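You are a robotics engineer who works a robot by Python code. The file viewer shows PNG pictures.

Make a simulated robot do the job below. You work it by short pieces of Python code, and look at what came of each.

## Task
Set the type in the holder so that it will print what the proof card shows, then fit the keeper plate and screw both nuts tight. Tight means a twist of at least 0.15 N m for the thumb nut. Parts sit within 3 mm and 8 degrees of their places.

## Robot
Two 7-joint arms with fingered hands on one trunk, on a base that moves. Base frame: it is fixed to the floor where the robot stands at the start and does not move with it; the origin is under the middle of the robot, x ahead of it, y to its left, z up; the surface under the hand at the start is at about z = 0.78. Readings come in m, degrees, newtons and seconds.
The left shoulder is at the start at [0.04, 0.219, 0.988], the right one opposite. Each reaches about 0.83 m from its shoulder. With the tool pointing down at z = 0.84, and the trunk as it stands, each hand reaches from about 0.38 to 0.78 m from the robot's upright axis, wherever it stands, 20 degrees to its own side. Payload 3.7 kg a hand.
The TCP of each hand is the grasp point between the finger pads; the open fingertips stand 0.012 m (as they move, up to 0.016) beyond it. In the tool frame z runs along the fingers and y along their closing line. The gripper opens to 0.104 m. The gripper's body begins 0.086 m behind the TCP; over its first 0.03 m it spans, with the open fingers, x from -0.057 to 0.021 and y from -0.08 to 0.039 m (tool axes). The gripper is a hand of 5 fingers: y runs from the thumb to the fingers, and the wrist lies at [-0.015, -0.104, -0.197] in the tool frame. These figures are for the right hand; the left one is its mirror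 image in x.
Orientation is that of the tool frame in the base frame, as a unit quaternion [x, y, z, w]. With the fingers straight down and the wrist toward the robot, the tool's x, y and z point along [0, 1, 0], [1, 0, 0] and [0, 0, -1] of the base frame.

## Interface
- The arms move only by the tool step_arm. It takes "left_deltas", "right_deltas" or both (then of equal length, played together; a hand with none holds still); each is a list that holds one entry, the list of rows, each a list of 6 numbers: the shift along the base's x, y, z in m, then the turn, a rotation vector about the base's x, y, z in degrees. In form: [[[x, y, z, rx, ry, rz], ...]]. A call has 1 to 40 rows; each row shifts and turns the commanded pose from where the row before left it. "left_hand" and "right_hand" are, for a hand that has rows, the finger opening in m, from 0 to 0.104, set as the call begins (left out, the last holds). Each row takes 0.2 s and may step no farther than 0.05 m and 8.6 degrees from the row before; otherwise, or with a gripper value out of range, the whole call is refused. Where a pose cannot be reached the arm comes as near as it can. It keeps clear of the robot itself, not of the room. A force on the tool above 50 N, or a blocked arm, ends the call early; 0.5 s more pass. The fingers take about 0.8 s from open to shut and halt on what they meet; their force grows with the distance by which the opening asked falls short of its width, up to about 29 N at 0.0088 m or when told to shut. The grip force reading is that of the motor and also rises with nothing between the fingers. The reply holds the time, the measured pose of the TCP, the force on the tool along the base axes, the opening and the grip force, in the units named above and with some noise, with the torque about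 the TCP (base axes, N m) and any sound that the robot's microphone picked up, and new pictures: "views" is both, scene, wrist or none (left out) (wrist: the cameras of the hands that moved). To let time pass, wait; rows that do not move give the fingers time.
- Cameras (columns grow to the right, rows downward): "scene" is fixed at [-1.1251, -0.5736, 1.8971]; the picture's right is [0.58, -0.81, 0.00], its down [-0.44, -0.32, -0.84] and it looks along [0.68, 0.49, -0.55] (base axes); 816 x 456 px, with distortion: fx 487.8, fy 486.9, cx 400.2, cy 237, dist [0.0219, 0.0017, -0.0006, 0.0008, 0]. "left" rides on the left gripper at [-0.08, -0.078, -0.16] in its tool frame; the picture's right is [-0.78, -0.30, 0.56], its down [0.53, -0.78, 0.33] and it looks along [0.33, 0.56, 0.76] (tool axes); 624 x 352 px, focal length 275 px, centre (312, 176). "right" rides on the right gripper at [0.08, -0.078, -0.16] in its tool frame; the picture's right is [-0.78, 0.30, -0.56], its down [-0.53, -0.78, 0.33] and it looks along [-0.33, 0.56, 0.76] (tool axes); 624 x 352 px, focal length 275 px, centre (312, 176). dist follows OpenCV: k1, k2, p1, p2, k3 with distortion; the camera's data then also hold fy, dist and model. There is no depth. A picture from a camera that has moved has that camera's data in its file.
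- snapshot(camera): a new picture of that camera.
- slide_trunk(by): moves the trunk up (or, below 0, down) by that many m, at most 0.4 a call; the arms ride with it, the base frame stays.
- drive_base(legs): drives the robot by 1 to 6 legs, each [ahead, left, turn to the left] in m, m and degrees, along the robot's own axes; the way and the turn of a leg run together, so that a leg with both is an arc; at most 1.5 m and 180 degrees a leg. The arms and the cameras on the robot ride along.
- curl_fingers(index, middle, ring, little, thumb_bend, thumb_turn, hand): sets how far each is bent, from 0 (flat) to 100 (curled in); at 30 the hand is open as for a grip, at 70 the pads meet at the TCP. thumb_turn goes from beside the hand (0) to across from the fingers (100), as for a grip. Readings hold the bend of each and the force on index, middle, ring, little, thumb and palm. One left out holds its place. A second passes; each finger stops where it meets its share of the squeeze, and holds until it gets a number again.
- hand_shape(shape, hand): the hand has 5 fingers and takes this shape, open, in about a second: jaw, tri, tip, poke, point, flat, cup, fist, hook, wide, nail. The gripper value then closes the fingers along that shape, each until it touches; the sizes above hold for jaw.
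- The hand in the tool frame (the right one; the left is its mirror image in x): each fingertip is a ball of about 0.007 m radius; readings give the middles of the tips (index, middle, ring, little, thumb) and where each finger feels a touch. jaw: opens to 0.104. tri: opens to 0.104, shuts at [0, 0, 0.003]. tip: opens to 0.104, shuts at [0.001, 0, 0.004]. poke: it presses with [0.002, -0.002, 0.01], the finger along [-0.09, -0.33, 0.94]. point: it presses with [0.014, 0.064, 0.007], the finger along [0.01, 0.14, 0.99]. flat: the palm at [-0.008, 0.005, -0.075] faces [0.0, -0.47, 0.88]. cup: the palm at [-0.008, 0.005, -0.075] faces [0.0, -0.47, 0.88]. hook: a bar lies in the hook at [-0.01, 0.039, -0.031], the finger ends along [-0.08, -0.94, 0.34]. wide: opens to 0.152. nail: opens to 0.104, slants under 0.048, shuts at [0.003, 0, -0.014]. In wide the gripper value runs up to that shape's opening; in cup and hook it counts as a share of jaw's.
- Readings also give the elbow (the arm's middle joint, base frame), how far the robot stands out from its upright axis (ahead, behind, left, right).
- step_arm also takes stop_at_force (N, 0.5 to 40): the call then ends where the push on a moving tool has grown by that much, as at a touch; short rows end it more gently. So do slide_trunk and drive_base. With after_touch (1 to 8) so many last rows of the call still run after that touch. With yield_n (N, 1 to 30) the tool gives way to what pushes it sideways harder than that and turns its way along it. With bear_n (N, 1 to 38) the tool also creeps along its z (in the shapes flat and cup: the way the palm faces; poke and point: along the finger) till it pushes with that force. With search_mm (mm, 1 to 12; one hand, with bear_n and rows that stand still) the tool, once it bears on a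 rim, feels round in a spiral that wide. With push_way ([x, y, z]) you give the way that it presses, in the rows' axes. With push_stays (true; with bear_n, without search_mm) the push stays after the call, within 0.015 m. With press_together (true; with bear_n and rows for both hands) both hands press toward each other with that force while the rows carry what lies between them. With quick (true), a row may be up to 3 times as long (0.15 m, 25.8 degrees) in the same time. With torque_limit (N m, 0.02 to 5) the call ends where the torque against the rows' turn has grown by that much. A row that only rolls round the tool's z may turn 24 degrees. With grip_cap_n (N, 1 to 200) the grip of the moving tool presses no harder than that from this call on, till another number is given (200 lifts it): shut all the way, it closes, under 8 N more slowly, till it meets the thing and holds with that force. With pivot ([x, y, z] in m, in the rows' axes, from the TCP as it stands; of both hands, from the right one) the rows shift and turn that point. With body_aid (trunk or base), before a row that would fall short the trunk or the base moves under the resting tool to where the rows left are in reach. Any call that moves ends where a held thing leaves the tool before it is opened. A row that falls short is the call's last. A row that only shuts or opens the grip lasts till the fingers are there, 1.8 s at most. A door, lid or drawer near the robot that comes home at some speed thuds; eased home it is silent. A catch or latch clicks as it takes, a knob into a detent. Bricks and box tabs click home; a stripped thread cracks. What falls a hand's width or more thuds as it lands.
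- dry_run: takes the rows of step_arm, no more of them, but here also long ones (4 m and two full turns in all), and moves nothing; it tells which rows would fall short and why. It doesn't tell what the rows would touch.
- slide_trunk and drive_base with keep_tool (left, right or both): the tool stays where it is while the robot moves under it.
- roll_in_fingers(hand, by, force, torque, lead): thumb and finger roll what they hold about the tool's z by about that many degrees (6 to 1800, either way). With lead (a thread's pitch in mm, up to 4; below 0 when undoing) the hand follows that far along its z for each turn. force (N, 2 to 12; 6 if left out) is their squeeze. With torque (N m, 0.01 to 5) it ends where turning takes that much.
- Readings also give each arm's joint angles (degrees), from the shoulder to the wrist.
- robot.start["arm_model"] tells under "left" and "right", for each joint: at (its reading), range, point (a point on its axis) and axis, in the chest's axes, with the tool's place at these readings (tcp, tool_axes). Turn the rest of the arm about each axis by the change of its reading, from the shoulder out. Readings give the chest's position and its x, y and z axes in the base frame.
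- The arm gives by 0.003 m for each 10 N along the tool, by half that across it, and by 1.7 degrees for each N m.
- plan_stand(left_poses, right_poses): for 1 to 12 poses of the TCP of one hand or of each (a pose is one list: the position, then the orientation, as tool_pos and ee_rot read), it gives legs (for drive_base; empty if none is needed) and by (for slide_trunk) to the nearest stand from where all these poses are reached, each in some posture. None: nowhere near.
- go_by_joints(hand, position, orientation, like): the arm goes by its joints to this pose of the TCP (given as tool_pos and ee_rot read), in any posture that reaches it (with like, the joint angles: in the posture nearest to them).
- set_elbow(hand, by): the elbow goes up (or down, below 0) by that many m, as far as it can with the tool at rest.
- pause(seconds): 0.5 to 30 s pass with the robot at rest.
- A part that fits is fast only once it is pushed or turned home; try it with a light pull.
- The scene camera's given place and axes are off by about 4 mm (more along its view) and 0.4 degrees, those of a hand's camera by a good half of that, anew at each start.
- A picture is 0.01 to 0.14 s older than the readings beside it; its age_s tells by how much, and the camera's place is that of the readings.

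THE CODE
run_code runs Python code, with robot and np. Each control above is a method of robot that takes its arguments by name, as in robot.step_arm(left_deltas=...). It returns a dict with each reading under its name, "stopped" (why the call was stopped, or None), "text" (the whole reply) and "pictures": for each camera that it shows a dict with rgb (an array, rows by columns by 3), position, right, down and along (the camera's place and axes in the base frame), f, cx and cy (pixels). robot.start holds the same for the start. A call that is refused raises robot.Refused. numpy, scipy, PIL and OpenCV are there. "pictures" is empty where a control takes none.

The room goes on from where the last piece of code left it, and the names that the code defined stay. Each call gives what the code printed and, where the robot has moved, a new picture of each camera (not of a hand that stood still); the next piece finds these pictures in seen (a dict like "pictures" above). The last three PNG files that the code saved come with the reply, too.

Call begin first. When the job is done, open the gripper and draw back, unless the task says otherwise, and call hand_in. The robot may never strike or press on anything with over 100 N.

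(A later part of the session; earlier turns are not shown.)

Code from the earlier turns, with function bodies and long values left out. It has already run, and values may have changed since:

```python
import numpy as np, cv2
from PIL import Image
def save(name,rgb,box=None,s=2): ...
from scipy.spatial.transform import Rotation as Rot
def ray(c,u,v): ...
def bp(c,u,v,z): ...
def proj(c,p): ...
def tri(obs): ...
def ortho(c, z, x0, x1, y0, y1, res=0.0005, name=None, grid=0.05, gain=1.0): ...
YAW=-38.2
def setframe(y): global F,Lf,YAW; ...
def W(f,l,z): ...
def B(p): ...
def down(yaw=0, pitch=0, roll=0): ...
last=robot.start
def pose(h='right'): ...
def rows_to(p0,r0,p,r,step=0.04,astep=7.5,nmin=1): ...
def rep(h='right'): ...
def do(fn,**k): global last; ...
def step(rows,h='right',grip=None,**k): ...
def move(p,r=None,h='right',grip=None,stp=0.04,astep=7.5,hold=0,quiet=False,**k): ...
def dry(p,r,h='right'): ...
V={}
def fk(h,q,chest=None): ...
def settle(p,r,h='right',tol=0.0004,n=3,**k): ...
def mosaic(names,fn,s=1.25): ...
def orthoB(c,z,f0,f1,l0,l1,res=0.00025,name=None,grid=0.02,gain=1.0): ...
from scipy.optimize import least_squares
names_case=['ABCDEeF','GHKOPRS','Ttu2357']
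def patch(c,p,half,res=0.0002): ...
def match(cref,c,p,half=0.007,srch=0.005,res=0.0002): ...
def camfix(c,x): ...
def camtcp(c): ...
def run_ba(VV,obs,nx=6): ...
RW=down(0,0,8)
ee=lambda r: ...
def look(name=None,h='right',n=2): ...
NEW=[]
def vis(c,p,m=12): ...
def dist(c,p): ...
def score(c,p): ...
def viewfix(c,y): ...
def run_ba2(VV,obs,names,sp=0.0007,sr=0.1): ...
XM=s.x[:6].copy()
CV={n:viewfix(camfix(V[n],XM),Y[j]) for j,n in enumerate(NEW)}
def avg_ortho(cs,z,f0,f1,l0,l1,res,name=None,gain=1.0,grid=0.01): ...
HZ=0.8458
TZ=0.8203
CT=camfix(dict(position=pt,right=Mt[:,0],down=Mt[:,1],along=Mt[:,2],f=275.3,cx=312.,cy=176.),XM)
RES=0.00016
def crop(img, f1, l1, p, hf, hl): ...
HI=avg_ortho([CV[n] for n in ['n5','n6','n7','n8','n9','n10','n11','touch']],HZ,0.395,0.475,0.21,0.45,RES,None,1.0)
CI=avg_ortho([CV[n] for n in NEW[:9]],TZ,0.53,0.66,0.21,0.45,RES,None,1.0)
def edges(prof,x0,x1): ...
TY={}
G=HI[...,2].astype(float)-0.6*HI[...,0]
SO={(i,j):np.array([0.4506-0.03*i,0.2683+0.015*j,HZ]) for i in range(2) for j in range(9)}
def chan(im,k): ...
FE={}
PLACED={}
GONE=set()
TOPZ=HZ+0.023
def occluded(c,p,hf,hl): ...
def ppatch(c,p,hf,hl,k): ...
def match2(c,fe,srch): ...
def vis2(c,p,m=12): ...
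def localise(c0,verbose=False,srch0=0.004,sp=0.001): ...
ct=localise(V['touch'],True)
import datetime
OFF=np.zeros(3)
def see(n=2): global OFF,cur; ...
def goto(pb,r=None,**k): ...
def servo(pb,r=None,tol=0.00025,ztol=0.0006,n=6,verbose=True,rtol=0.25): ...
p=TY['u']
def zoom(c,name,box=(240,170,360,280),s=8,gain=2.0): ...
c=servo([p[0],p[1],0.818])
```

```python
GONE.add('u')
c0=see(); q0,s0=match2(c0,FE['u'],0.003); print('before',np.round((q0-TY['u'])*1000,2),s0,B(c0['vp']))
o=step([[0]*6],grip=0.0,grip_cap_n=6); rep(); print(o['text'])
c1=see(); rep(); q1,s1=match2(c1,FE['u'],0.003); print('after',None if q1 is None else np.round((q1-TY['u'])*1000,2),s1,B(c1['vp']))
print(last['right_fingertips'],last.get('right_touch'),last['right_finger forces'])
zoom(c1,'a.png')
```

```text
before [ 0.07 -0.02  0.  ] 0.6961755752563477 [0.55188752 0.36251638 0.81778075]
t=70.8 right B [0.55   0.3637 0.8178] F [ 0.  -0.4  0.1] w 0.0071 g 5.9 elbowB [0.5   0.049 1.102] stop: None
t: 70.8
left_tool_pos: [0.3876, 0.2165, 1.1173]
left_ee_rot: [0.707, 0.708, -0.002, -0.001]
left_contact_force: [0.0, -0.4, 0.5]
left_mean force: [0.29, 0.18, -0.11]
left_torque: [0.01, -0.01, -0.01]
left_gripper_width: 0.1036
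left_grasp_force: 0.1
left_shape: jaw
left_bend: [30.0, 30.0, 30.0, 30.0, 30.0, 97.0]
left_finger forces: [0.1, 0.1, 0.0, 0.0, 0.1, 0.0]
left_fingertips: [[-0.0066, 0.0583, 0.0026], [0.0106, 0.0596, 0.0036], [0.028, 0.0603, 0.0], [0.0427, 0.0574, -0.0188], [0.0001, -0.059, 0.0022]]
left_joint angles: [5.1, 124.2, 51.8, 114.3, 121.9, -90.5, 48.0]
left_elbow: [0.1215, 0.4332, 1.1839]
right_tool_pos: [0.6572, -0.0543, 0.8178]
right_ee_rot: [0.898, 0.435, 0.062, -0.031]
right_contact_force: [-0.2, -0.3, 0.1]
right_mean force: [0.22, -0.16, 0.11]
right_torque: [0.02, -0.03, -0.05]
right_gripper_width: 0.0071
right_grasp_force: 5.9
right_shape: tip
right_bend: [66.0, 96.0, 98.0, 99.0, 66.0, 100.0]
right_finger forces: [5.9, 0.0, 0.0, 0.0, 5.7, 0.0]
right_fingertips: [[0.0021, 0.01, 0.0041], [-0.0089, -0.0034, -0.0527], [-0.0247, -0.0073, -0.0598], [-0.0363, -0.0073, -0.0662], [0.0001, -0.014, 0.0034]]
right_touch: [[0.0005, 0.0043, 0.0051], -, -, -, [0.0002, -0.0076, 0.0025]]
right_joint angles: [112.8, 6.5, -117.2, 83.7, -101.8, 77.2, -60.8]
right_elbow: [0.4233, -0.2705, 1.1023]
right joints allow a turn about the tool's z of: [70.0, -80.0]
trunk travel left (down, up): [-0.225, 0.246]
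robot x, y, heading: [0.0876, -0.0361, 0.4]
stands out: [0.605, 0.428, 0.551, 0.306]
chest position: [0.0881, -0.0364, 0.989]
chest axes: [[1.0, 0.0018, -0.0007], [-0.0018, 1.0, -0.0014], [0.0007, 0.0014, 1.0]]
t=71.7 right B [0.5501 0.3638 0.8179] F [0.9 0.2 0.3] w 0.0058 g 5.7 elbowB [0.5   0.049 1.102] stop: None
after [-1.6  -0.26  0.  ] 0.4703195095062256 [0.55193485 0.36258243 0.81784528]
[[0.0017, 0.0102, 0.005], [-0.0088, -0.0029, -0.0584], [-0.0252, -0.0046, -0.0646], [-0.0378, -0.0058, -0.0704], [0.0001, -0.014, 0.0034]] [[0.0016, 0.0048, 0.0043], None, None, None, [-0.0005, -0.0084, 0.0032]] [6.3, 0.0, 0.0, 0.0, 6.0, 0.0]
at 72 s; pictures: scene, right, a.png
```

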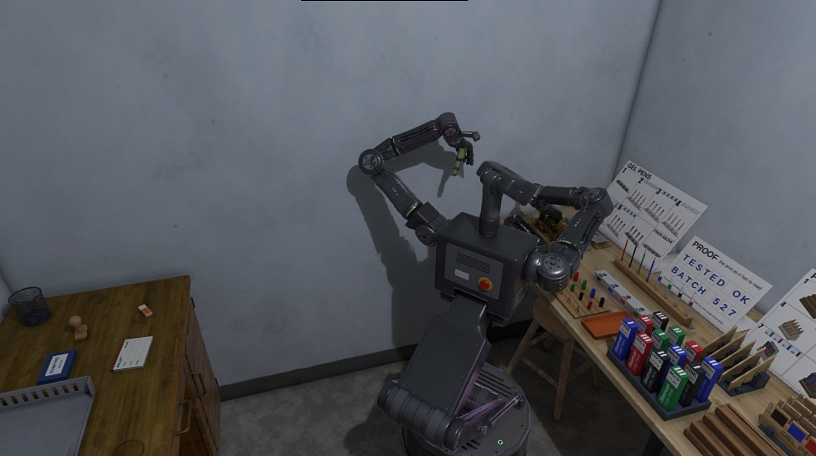

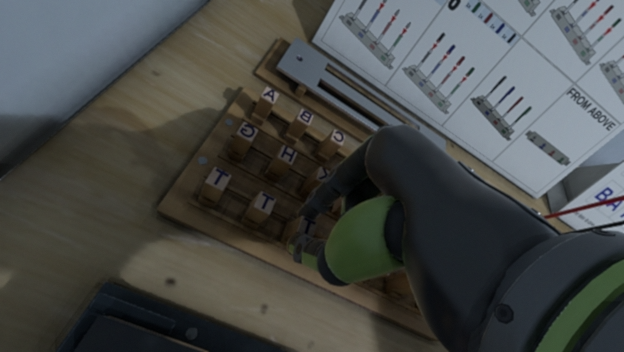

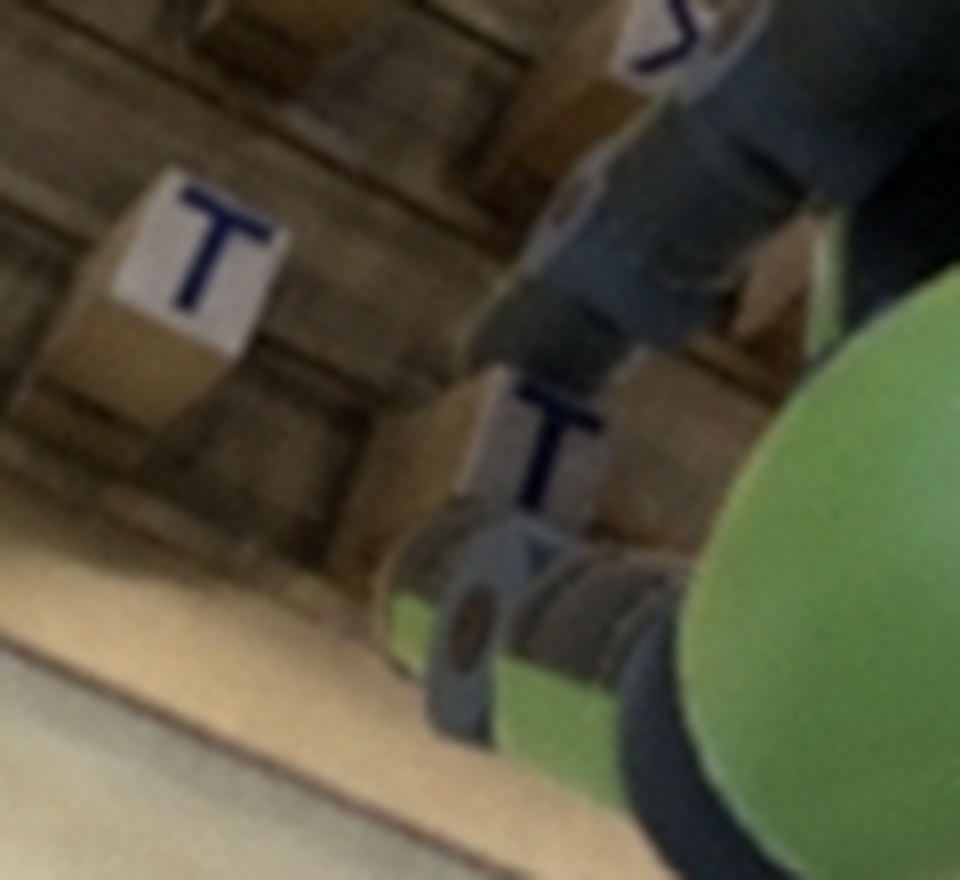

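```python
INNER={ch:dict(p=p.copy(),T=chan(crop(CI,0.66,0.45,p,0.0058,0.0054),'g'),k='g',hf=0.0058,hl=0.0054) for ch,p in TY.items()}
def topmatch(c,ch,p,srch=0.003,hf=None):
    fe=dict(INNER[ch]); fe['p']=np.array(p)
    if hf:
        n=int(round((0.0058-hf)/0.0002)); fe['T']=fe['T'][n:-n]; fe['hf']=hf
    return match2(c,fe,srch)
step([[0]*6],grip=0.024)
c=see(); q,s_=topmatch(c,'u',TY['u']); print(np.round((q-TY['u'])*1000,2),s_)
c=servo([q[0]+0.0016,q[1],0.818])
q0,s_=topmatch(c,'u',TY['u']); print(np.round((q0-TY['u'])*1000,2),s_)
o=step([[0]*6],grip=0.0,grip_cap_n=6); rep()
c1=see(); q1,s1=topmatch(c1,'u',TY['u'],hf=0.0044); print('after',np.round((q1-TY['u'])*1000,2),s1,B(c1['vp']))
print(last['right_fingertips'],last.get('right_touch'),last['right_finger forces'])
zoom(c1,'a.png'); zoom(c,'b.png')
```

```text
[-0.52  0.01  0.  ] 0.9573685526847839
  servo 0 n 6 px 0.07 e [0.86 0.14 0.19] r [-0.24 -0.07 -0.07]
  servo 1 n 6 px 0.08 e [-0.3   0.54  0.03] r [-0.17 -0.09 -0.08]
  servo 2 n 6 px 0.07 e [-0.21 -0.53  0.16] r [-0.12 -0.08 -0.11]
  servo 3 n 6 px 0.07 e [-0.81 -0.3  -0.03] r [-0.11 -0.16 -0.1 ]
  servo 4 n 6 px 0.09 e [ 0.36  0.55 -0.9 ] r [-0.14 -0.06 -0.1 ]
  servo 5 n 6 px 0.06 e [-0.56 -0.19  0.03] r [-0.14 -0.15 -0.1 ]
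[-0.43 -0.04  0.  ] 0.9531375765800476
t=80.3 right B [0.552  0.3654 0.8182] F [0.2 0.  0.2] w 0.0071 g 5.9 elbowB [0.502 0.047 1.103] stop: None
after [ 1.65 -0.22  0.  ] 0.9309080243110657 [0.55327555 0.36288094 0.81796286]
[[0.001, 0.0117, 0.0041], [-0.0083, -0.0031, -0.057], [-0.0247, -0.0059, -0.0641], [-0.0365, -0.0064, -0.0696], [-0.0002, -0.0129, 0.0028]] [[0.0011, 0.0062, 0.0041], None, None, None, [-0.0003, -0.0072, 0.0032]] [6.3, 0.1, 0.0, 0.0, 6.2, 0.1]
at 81 s; pictures: scene, a.png, b.png
```

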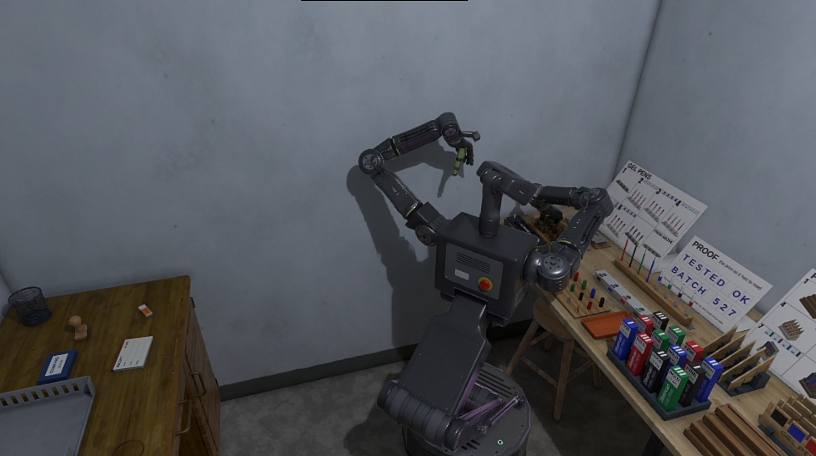

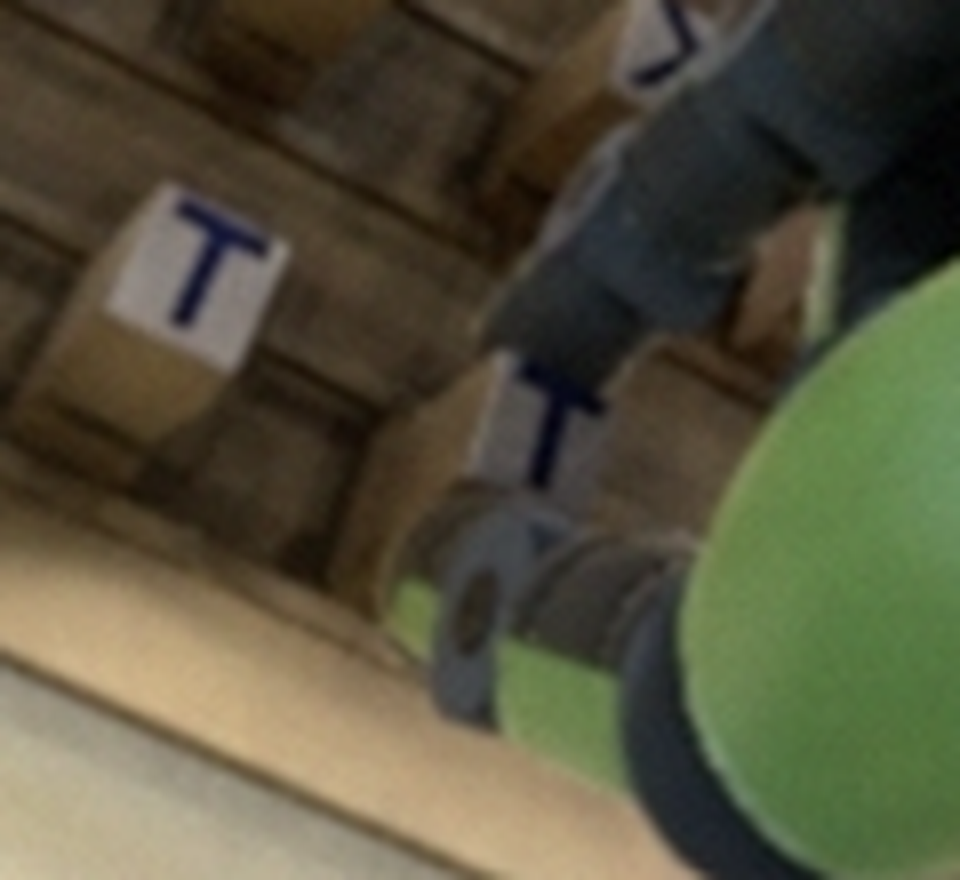

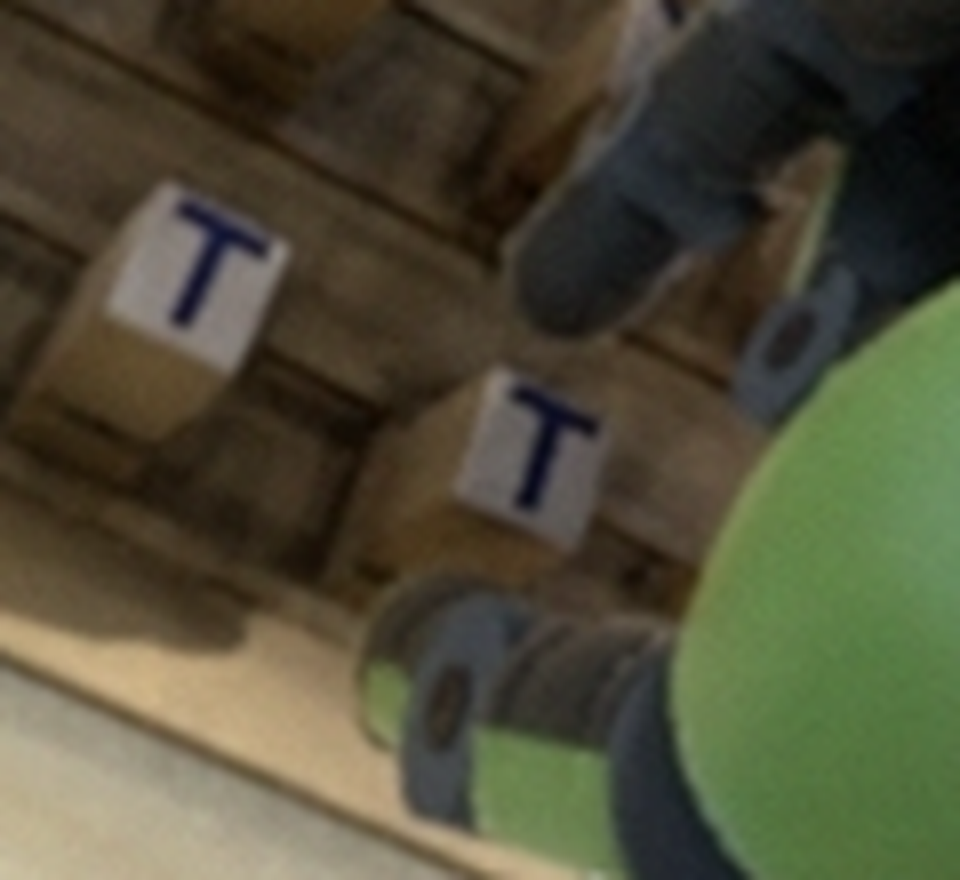

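```python
cg=c1
step([[0,0,0.005,0,0,0]]*4); rep()
step([[0,0,0.026,0,0,0]]*3); rep()
goto([0.44,0.29,0.915]); c=see(); rep(); print(last['right_fingertips'],last.get('right_touch'))
zoom(c,'a.png',(260,190,340,270),12,2.2)
goto([0.4506,0.2683,0.895]); c=see(); rep(); print(B(c['vp']))
zoom(c,'b.png',(260,190,340,270),12,2.2)
```

```text
t=82.5 right B [0.5515 0.3644 0.8381] F [-0.1  0.8 -0.2] w 0.0072 g 5.9 elbowB [0.497 0.044 1.112] stop: None
t=83.6 right B [0.5531 0.3628 0.921 ] F [ 0.1 -0.  -0.4] w 0.0072 g 6.5 elbowB [0.489 0.03  1.147] stop: None
t=85.5 right B [0.4393 0.2934 0.9121] F [-0.1 -0.8  0. ] w 0.0072 g 6.1 elbowB [0.478 0.008 1.18 ] stop: None
[[0.001, 0.0117, 0.0041], [-0.0085, -0.0019, -0.0595], [-0.0251, -0.0052, -0.0653], [-0.036, -0.0062, -0.0702], [-0.0002, -0.0129, 0.0028]] [[0.0012, 0.0061, 0.004], None, None, None, [0.0, -0.0069, 0.0034]]
t=86.8 right B [0.4465 0.2696 0.8949] F [-0.1  0.9  1.1] w 0.0072 g 5.5 elbowB [ 0.49  -0.013  1.179] stop: None
[0.4489661  0.26803363 0.89417553]
at 87 s; pictures: scene, right, a.png, b.png
```

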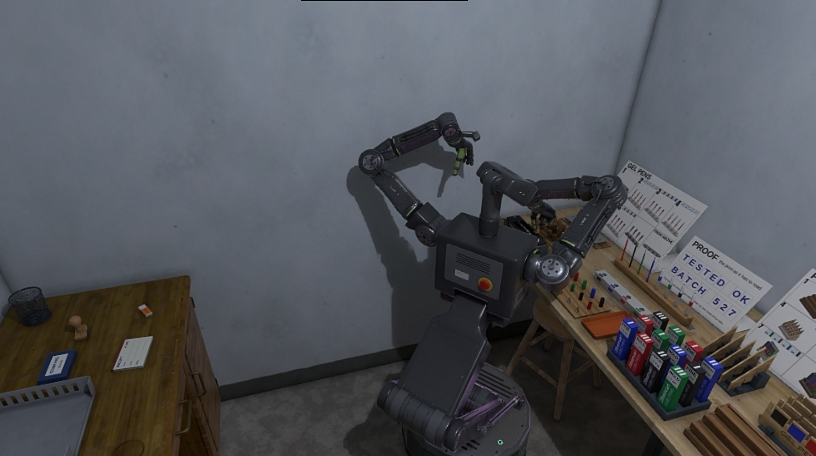

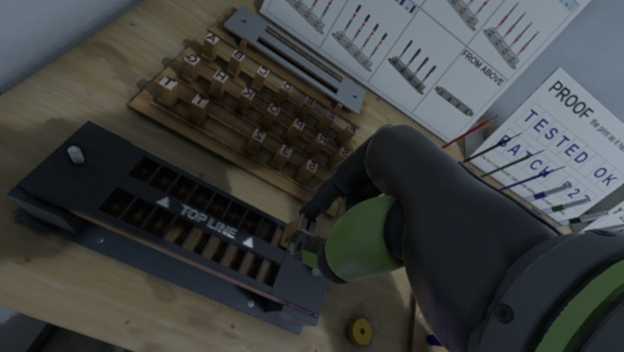

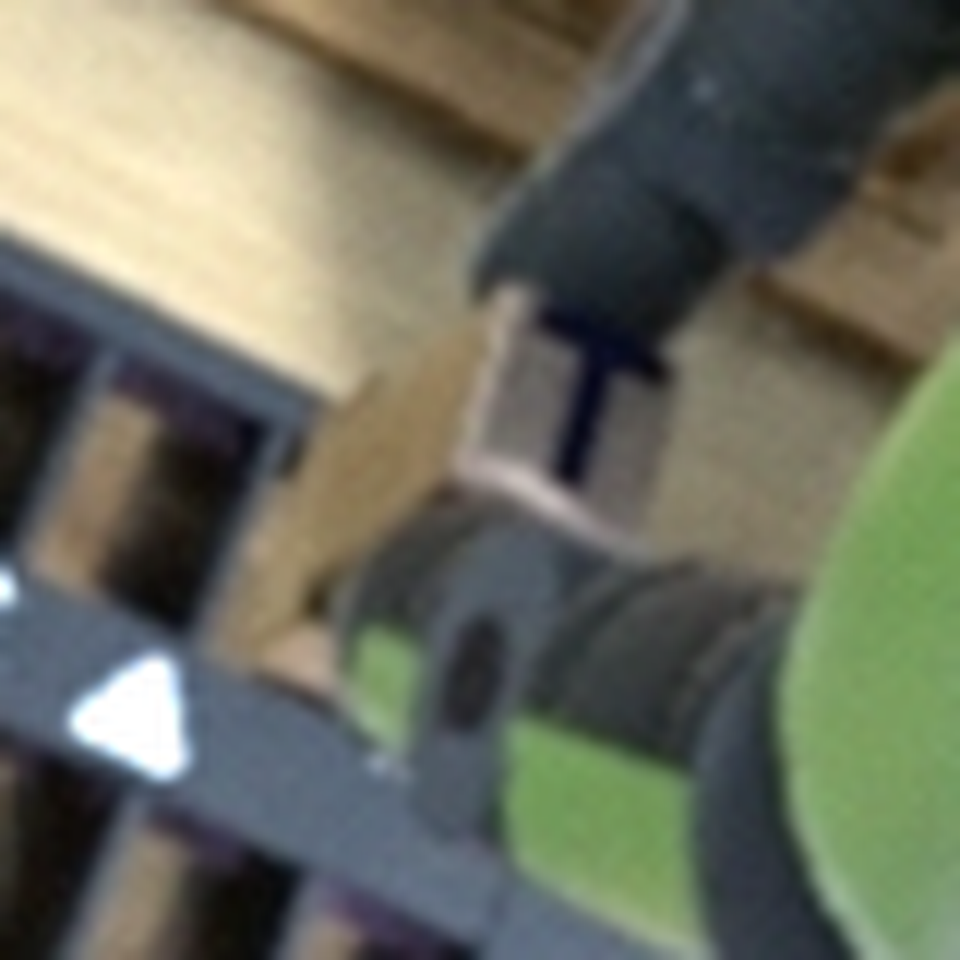

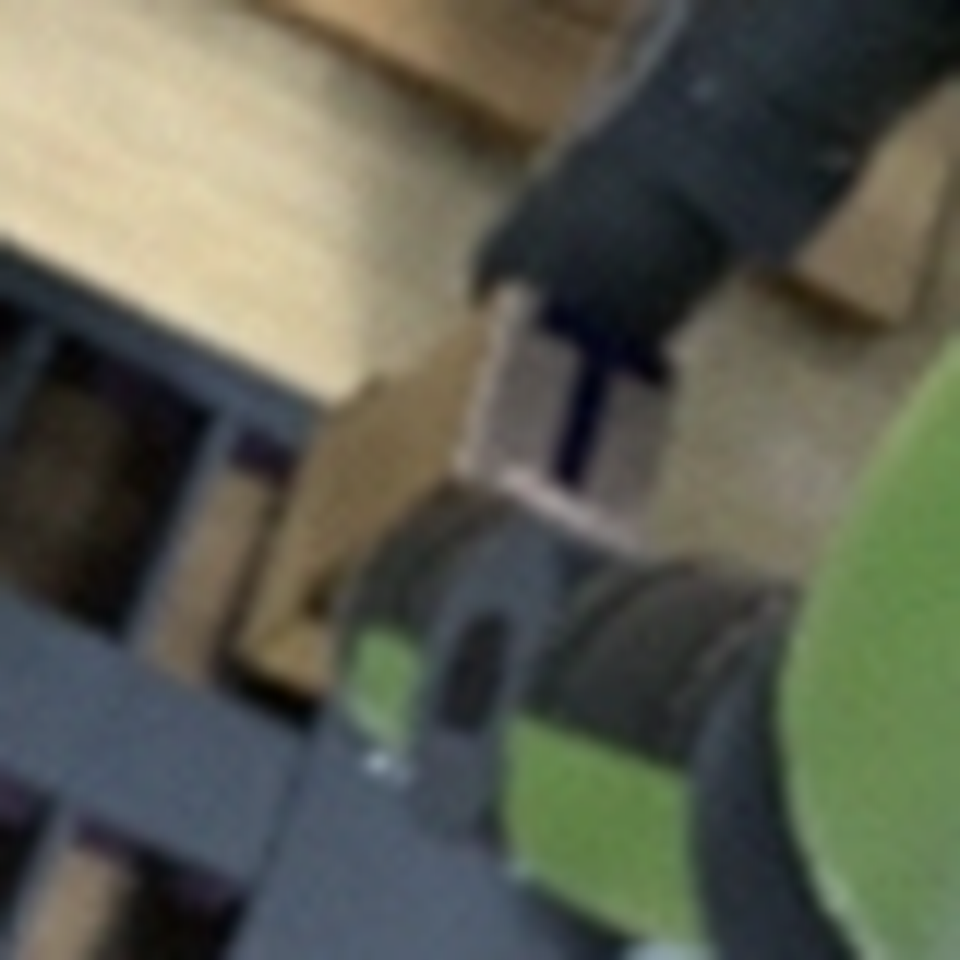

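```python
goto([0.450,0.2505,0.892]); c=see(); print(B(c['vp']))
cfree=c; zoom(c,'a.png',(260,190,340,270),12,2.2)
o=step([[0,0,-0.0012,0,0,0]]*14,stop_at_force=2.0); rep()
c=see(); rep(); print(B(c['vp']),last['right_mean force'],last['right_fingertips'])
ctouch2=c; zoom(c,'b.png',(260,190,340,270),12,2.2)
step([[0,0,0.003,0,0,0]]*2); c=see(); print(B(c['vp']),last['right_mean force']); zoom(c,'c.png',(260,190,340,270),12,2.2)
```

```text
[0.45114213 0.2504841  0.89199867]
t=91.3 right B [0.4494 0.2545 0.8765] F [0.2 0.1 0.1] w 0.0072 g 5.8 elbowB [ 0.496 -0.019  1.172] stop: None
t=91.8 right B [0.4492 0.2545 0.8766] F [ 0.6 -0.1  0.1] w 0.0072 g 6.0 elbowB [ 0.496 -0.019  1.172] stop: None
[0.44934586 0.2522453  0.87565346] [-0.19, -0.3, 0.03] [[0.001, 0.0117, 0.0041], [-0.0085, -0.0019, -0.0595], [-0.0248, -0.0048, -0.0646], [-0.036, -0.0062, -0.0702], [0.0009, -0.013, 0.0033]]
[0.4503507  0.25243523 0.88242331] [-0.11, 0.02, 0.14]
at 93 s; pictures: scene, right, a.png, b.png, c.png
```

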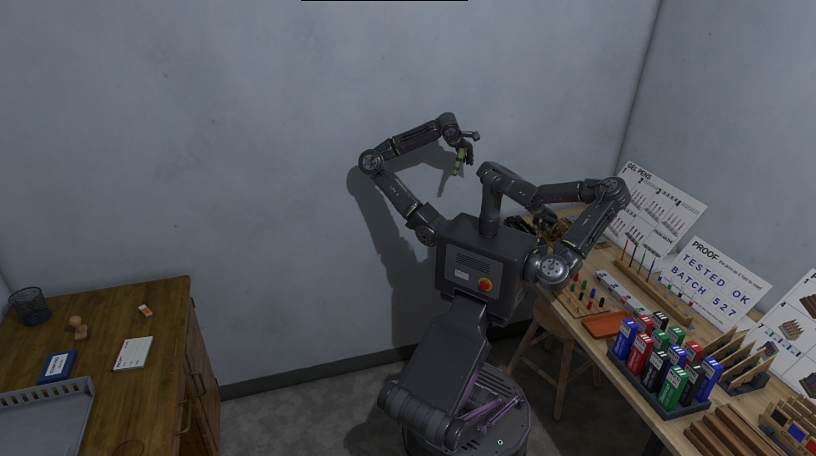

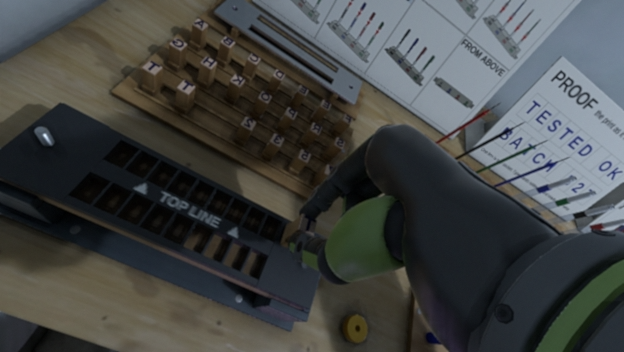

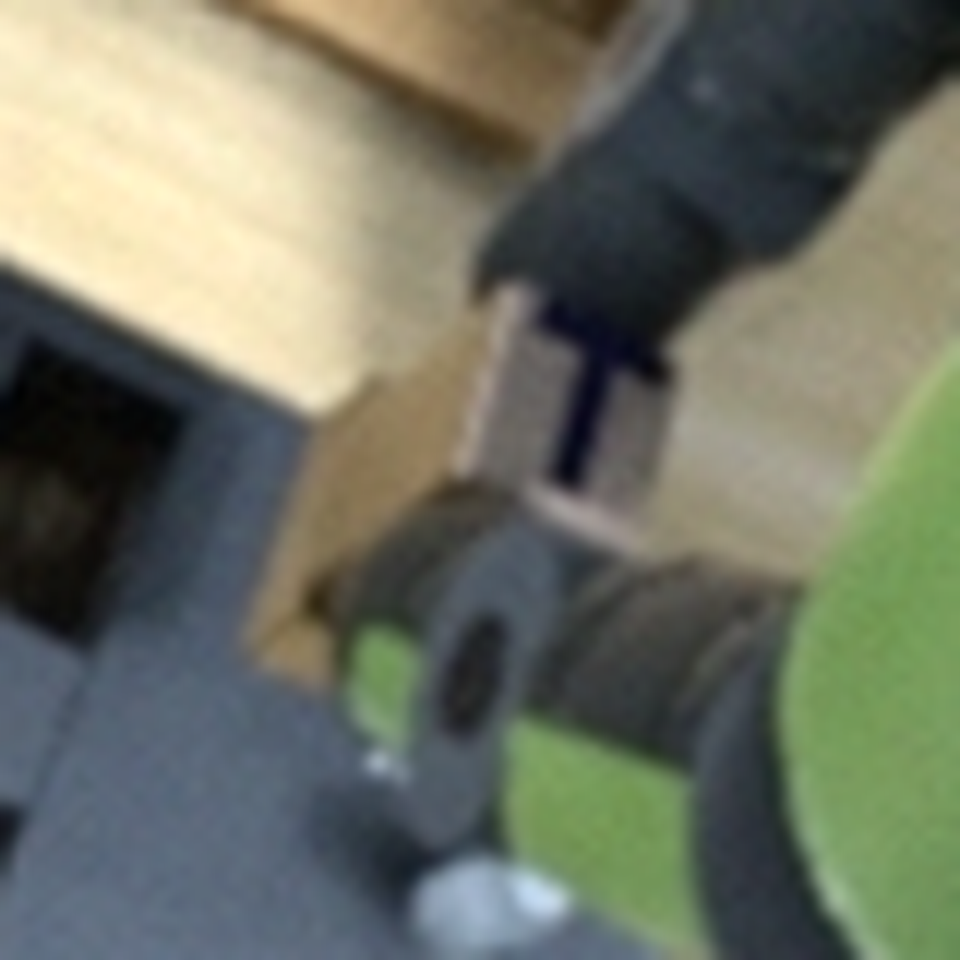

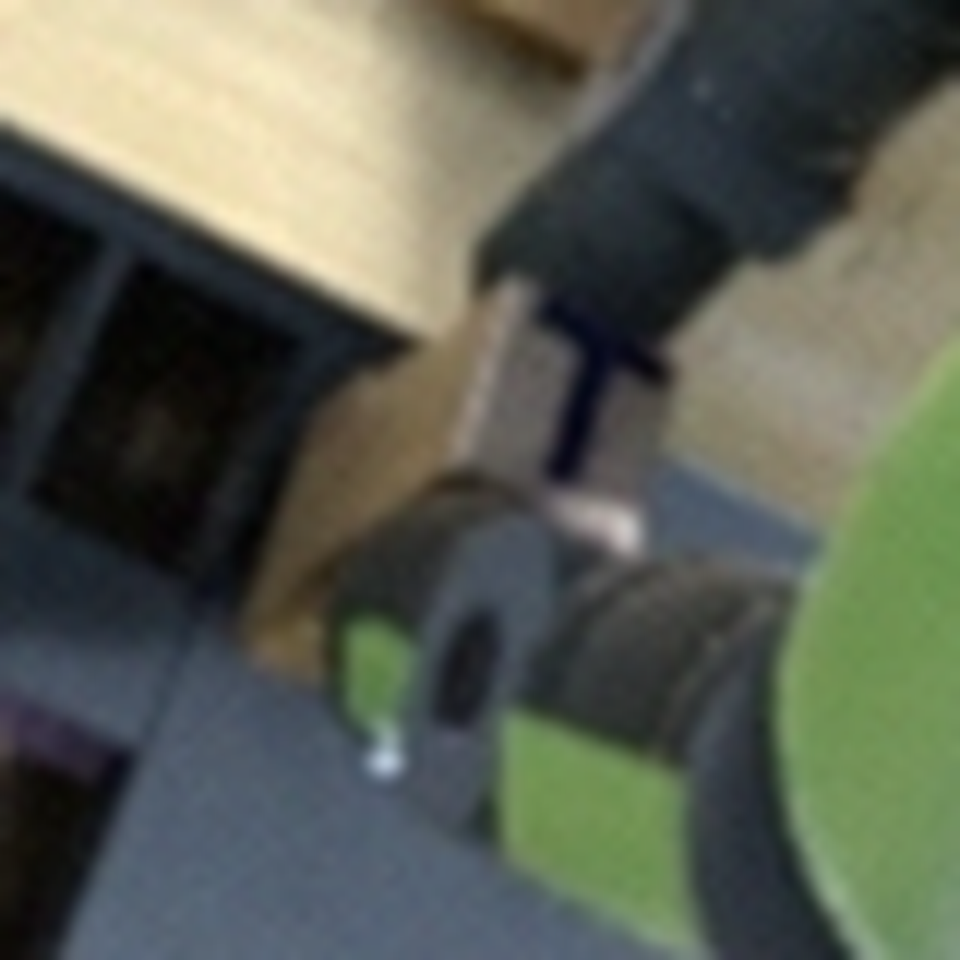

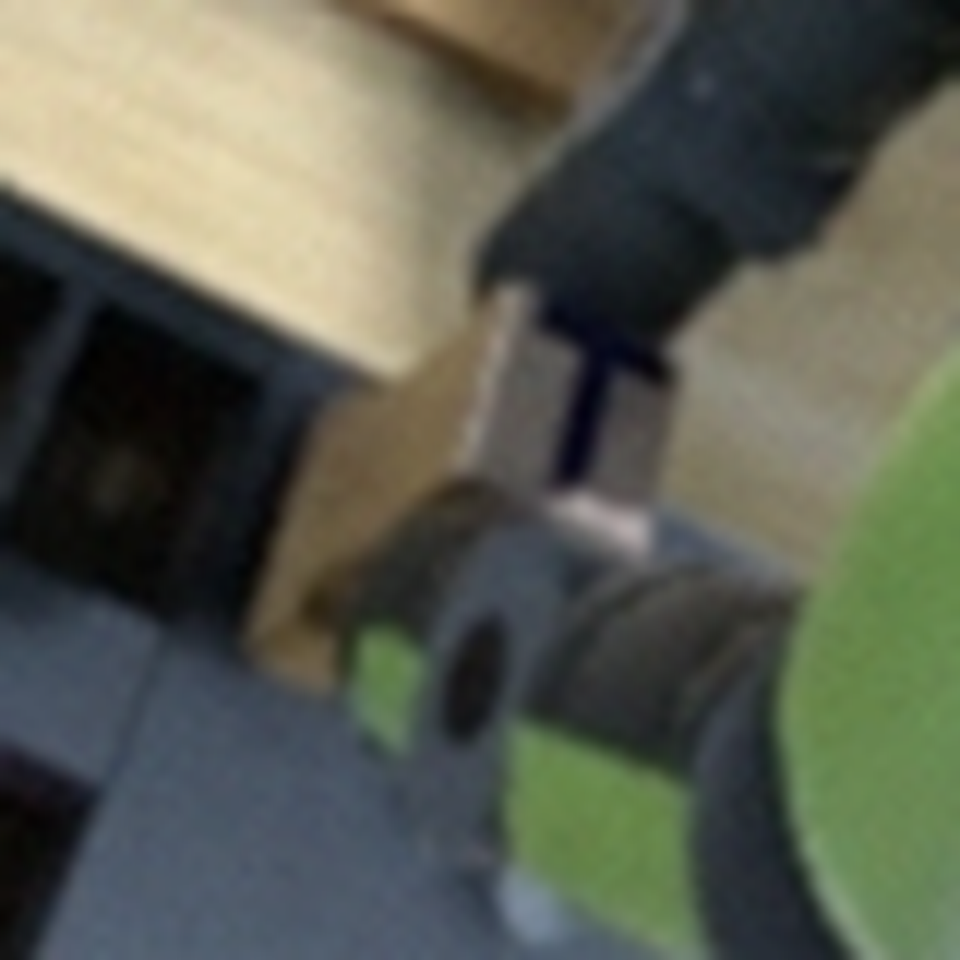

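```python
for i in range(9):
    step([[0,0,-0.001,0,0,0]]); c=see(3); print(np.round(B(c['vp']),4),np.round(B(last['right_mean force']),2),last['right_fingertips'][0],last['right_fingertips'][4])
    if last['right_mean force'][2]>1.2: break
ctouch2=c
step([[0,0,0.003,0,0,0]]*2); c=see(); print(B(c['vp']))
def footview(c,D,res=0.00005,gain=2.2):
    b=B(c['vp']); return orthoB(c,b[2]-D,b[0]-0.014,b[0]+0.018,b[1]-0.014,b[1]+0.014,res,grid=0.005,gain=gain)
D=B(ctouch2['vp'])[2]-HZ; print(D)
Image.fromarray(np.hstack([footview(ctouch2,D),footview(c,D+0.0005)])).save('a.png')
```

```text
[0.4496 0.2523 0.8818] [-0.05 -0.14 -0.11] [0.001, 0.0117, 0.0041] [-0.0001, -0.0132, 0.0033]
[0.449  0.2517 0.8806] [0.05 0.26 0.07] [0.001, 0.0117, 0.0041] [-0.0001, -0.0132, 0.0033]
[0.4501 0.2511 0.879 ] [0.13 0.06 0.25] [0.001, 0.0117, 0.0041] [0.0001, -0.013, 0.0027]
[0.4489 0.2515 0.8782] [-0.11 -0.14 -0.25] [0.001, 0.0117, 0.0041] [-0.0003, -0.0131, 0.0029]
[0.4504 0.2518 0.8766] [ 0.08  0.03 -0.1 ] [0.001, 0.0117, 0.0041] [-0.0003, -0.0131, 0.0029]
[0.4506 0.2512 0.8753] [0.09 0.19 1.08] [0.001, 0.0117, 0.0041] [-0.0003, -0.0131, 0.0029]
[0.4508 0.2516 0.8749] [-0.73 -0.23  3.23] [0.001, 0.0117, 0.0041] [-0.0003, -0.0131, 0.0029]
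[0.44940162 0.25204909 0.87977212]
0.02911842223042005
at 103 s; pictures: scene, a.png
```

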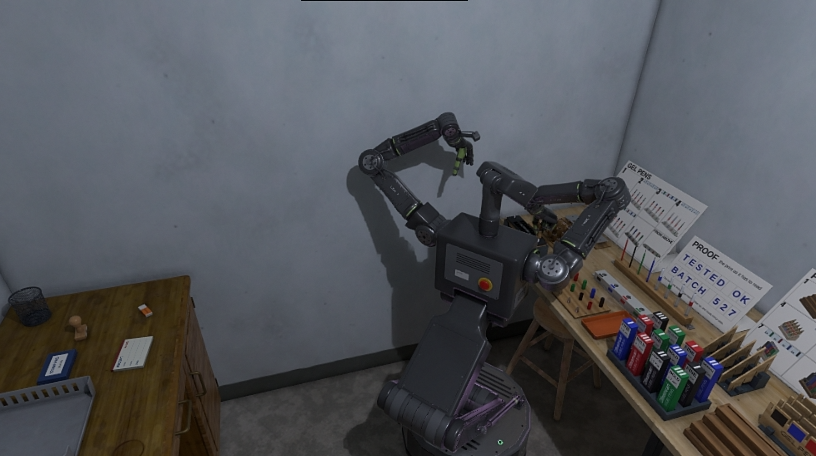

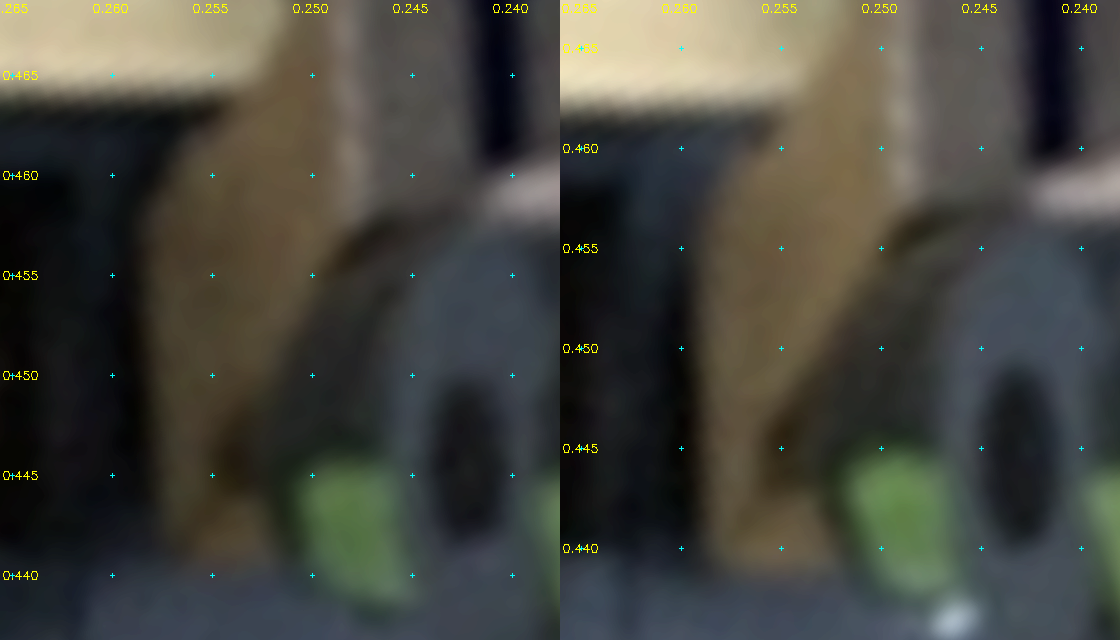

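```python
TLEN=0.032
def subedge(prof,sign,lo,hi,sm=4):
    g=sign*np.gradient(cv2.GaussianBlur(prof[None].astype(np.float32),(0,0),sm)[0])
    k=lo+np.argmax(g[lo:hi]); a=max(k-12,0);b=min(k+13,len(g)); w=np.clip(g[a:b]-0.4*g[k],0,None)
    return (w*np.arange(a,b)).sum()/w.sum(),g[k]
def measure_held(cs,ch,hTop,dbg=None):
    c=dict(cs[-1]); c['rgb']=np.mean([x['rgb'].astype(np.float32) for x in cs],0).astype(np.float32)
    b=B(c['vp']); res=0.0001; zf=b[2]+hTop-TLEN
    f1=b[0]+0.016;l1=b[1]+0.014
    im=orthoB(c,zf,b[0]-0.018,f1,b[1]-0.014,l1,res,grid=0,gain=2.0); G=im[...,0].astype(np.float32)-0.6*im[...,2]
    # rough near edge, then left edge, then near edge again
    rn,_=subedge(G[:,95:115].mean(1),-1,215,300)
    fs=[];ls=[]
    for r in range(int(rn-150),int(rn-25),10):
        x,_=subedge(G[r:r+10].mean(0),1,45,115); fs.append(r+4.5);ls.append(x)
    k=np.polyfit(fs,ls,1); yaw_e=np.degrees(np.arctan(k[0])); resid=np.std(np.polyval(k,fs)-ls)*0.1
    xl=np.polyval(k,rn); rn,_=subedge(G[:,int(xl+15):int(xl+40)].mean(1),-1,int(rn-25),int(rn+25))
    # letter with yaw search
    best=[]
    I=ppatch(c,np.array([b[0],b[1],b[2]+hTop]),0.0044+0.004,0.0048+0.004,'g')
    angs=np.arange(-10,10.1,1.0)
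    for a in angs:
        T0=INNER[ch]['T'];h,w=T0.shape
        T=cv2.warpAffine(T0,cv2.getRotationMatrix2D((w/2,h/2),a,1),(w,h),borderMode=cv2.BORDER_REPLICATE)[7:-7,3:-3]
        m=cv2.matchTemplate(I,T,cv2.TM_CCOEFF_NORMED);_,mx,_,(x,y)=cv2.minMaxLoc(m); best.append((mx,x,y))
    i=int(np.argmax([x[0] for x in best])); sc,x,y=best[i]; yaw_t=angs[i]
    top=np.array([b[0]-(y-20)*0.0002,b[1]-(x-20)*0.0002,b[2]+hTop])
    yaw=0.7*yaw_e+0.3*yaw_t; ya=np.radians(yaw)
    ef=np.array([np.cos(ya),np.sin(ya),0]);el=np.array([-np.sin(ya),np.cos(ya),0])
    pl=np.array([f1-np.mean(fs)*res,l1-np.mean(ls)*res,0]);pn=np.array([f1-rn*res,l1-(xl+27)*res,0])
    foot=ef*(pn@ef+FH)+el*(pl@el-LH); foot[2]=zf
    ez=(top-foot)/np.linalg.norm(top-foot); ef2=ef-ez*(ef@ez); ef2/=np.linalg.norm(ef2)
    Rb=np.array([ef2,np.cross(ez,ef2),ez]).T
    Rw=Rot.from_euler('z',YAW,degrees=True)*Rot.from_matrix(Rb)
    H=dict(p=c['vr'].inv().apply(W(*foot)-c['vp']),r=c['vr'].inv()*Rw,sc=sc,resid=resid,yaw=yaw,tilt=np.degrees(ez[:2]))
    print('  held',ch,'top',np.round((top-b)[:2]*1000,2),'foot',np.round((foot-b)[:2]*1000,2),'yaw e/t %.1f %.1f'%(yaw_e,yaw_t),'tilt',np.round(H['tilt'],1),'sc %.2f resid %.2f'%(sc,resid))
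    if dbg:
        im=cv2.resize(im,None,fx=2,fy=2)
        pts=[foot+ef*sx*FH+el*sy*LH for sx,sy in ((1,1),(1,-1),(-1,-1),(-1,1))]
        cv2.polylines(im,[np.int32([[(l1-q[1])/res*2,(f1-q[0])/res*2] for q in pts])],True,(255,0,0),1)
        H['im']=im
        if isinstance(dbg,str): Image.fromarray(im).save(dbg)
    return H
FH,LH=0.009,0.006
hTop=TZ-B(cg['vp'])[2]
ims=[]
for pb in ([0.440,0.2505,0.890],[0.430,0.408,0.905]):
    if pb[1]>0.3: goto([0.44,0.25,0.912]); goto([0.43,0.408,0.912])
    goto(pb); cs=[see(1),see(1)]; print(cs[-1]['n']); H=measure_held(cs,'u',hTop,True); ims.append(H['im'])
Image.fromarray(np.hstack(ims)).save('a.png')
```

```text
39
  held u top [0. 0.] foot [-1.57  0.82] yaw e/t 2.0 0.0 tilt [ 2.8 -1.5] sc 0.96 resid 0.05
2
  held u top [ 0.  -0.4] foot [-1.65  0.54] yaw e/t 3.7 2.0 tilt [ 3.  -1.7] sc 0.95 resid 0.02
at 107 s; pictures: scene, right, a.png
```

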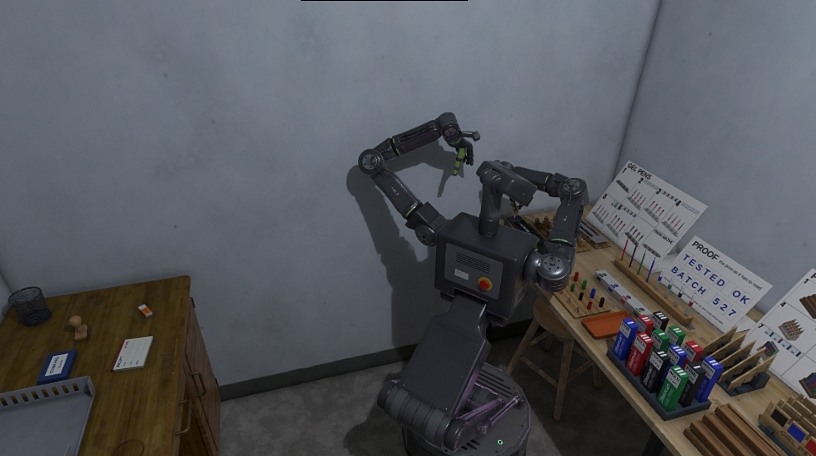

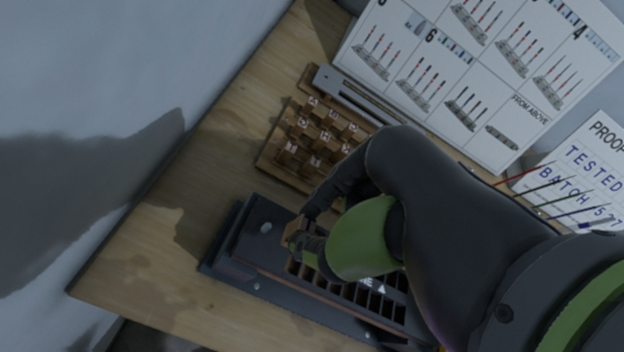

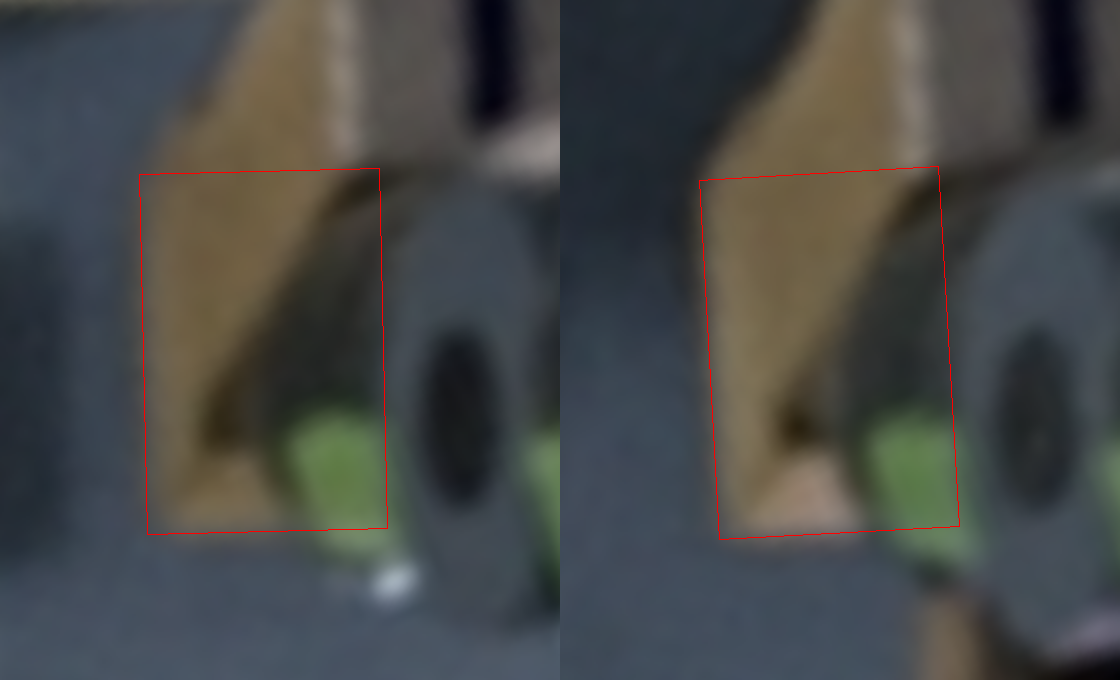

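```python
RB=Rot.from_euler('z',YAW,degrees=True)
def tool_for(H,foot):
    r=RB*H['r'].inv(); return B(W(*foot)-r.apply(H['p'])),r
def foot_of(c,H): return B(c['vp']+c['vr'].apply(H['p']))
goto([0.43,0.408,0.912]);goto([0.44,0.2505,0.912]);goto([0.44,0.2505,0.89])
H=measure_held([see(1),see(1)],'u',hTop)
so=SO[0,0]
pb,r=tool_for(H,so+[0,0,0.008]); goto(pb,r); see()
pb,r=tool_for(H,so+[0,0,0.0018]); c=servo(pb,r,tol=0.0003,n=10)
zoom(c,'a.png',(260,190,340,270),12,2.2)
for i in range(3):
    o=step([[0,0,-0.001,0,0,0]]*2,stop_at_force=2.0); c=see(); print(np.round((foot_of(c,H)-so)*1000,2),np.round(B(last['right_mean force']),2),o['stopped'])
    if o['stopped'] or last['right_mean force'][2]>1.2: break
zoom(c,'b.png',(260,190,340,270),12,2.2)
```

```text
held u top [ 0.2 -0.2] foot [-1.54  0.57] yaw e/t 2.9 1.0 tilt [ 3.1 -1.4] sc 0.95 resid 0.04
  servo 0 n 36 px 0.13 e [-0.08  0.19 -4.93] r [-0.31  0.12  0.22]
  servo 1 n 36 px 0.14 e [ 0.75 -0.21  0.67] r [-0.04 -0.19 -0.07]
  servo 2 n 36 px 0.13 e [ 0.43  0.18 -0.55] r [-0.02 -0.19 -0.09]
  servo 3 n 36 px 0.13 e [ 0.45  0.2  -0.47] r [-0.02 -0.19 -0.09]
  servo 4 n 36 px 0.12 e [-0.14 -0.38  0.23] r [-0.   -0.21 -0.1 ]
  servo 5 n 36 px 0.12 e [-0.15 -0.39  0.22] r [ 0.01 -0.2  -0.1 ]
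  servo 6 n 35 px 0.12 e [ 0.48 -0.28 -0.12] r [ 0.   -0.19 -0.1 ]
  servo 7 n 36 px 0.1 e [ 0.47  1.08 -0.46] r [-0.02 -0.18 -0.1 ]
  servo 8 n 36 px 0.11 e [-0.48  0.18  0.4 ] r [-0.02 -0.21 -0.09]
  servo 9 n 36 px 0.12 e [-0.47  0.19  0.39] r [-0.02 -0.2  -0.1 ]
[ 0.37  0.21 -0.41] [-0.29  0.11 -0.03] None
[ 0.09 -0.26 -2.91] [ 0.06 -0.01 -0.2 ] None
[ 0.4   0.53 -4.48] [-0.17 -0.02  0.14] None
at 125 s; pictures: scene, right, a.png, b.png
```

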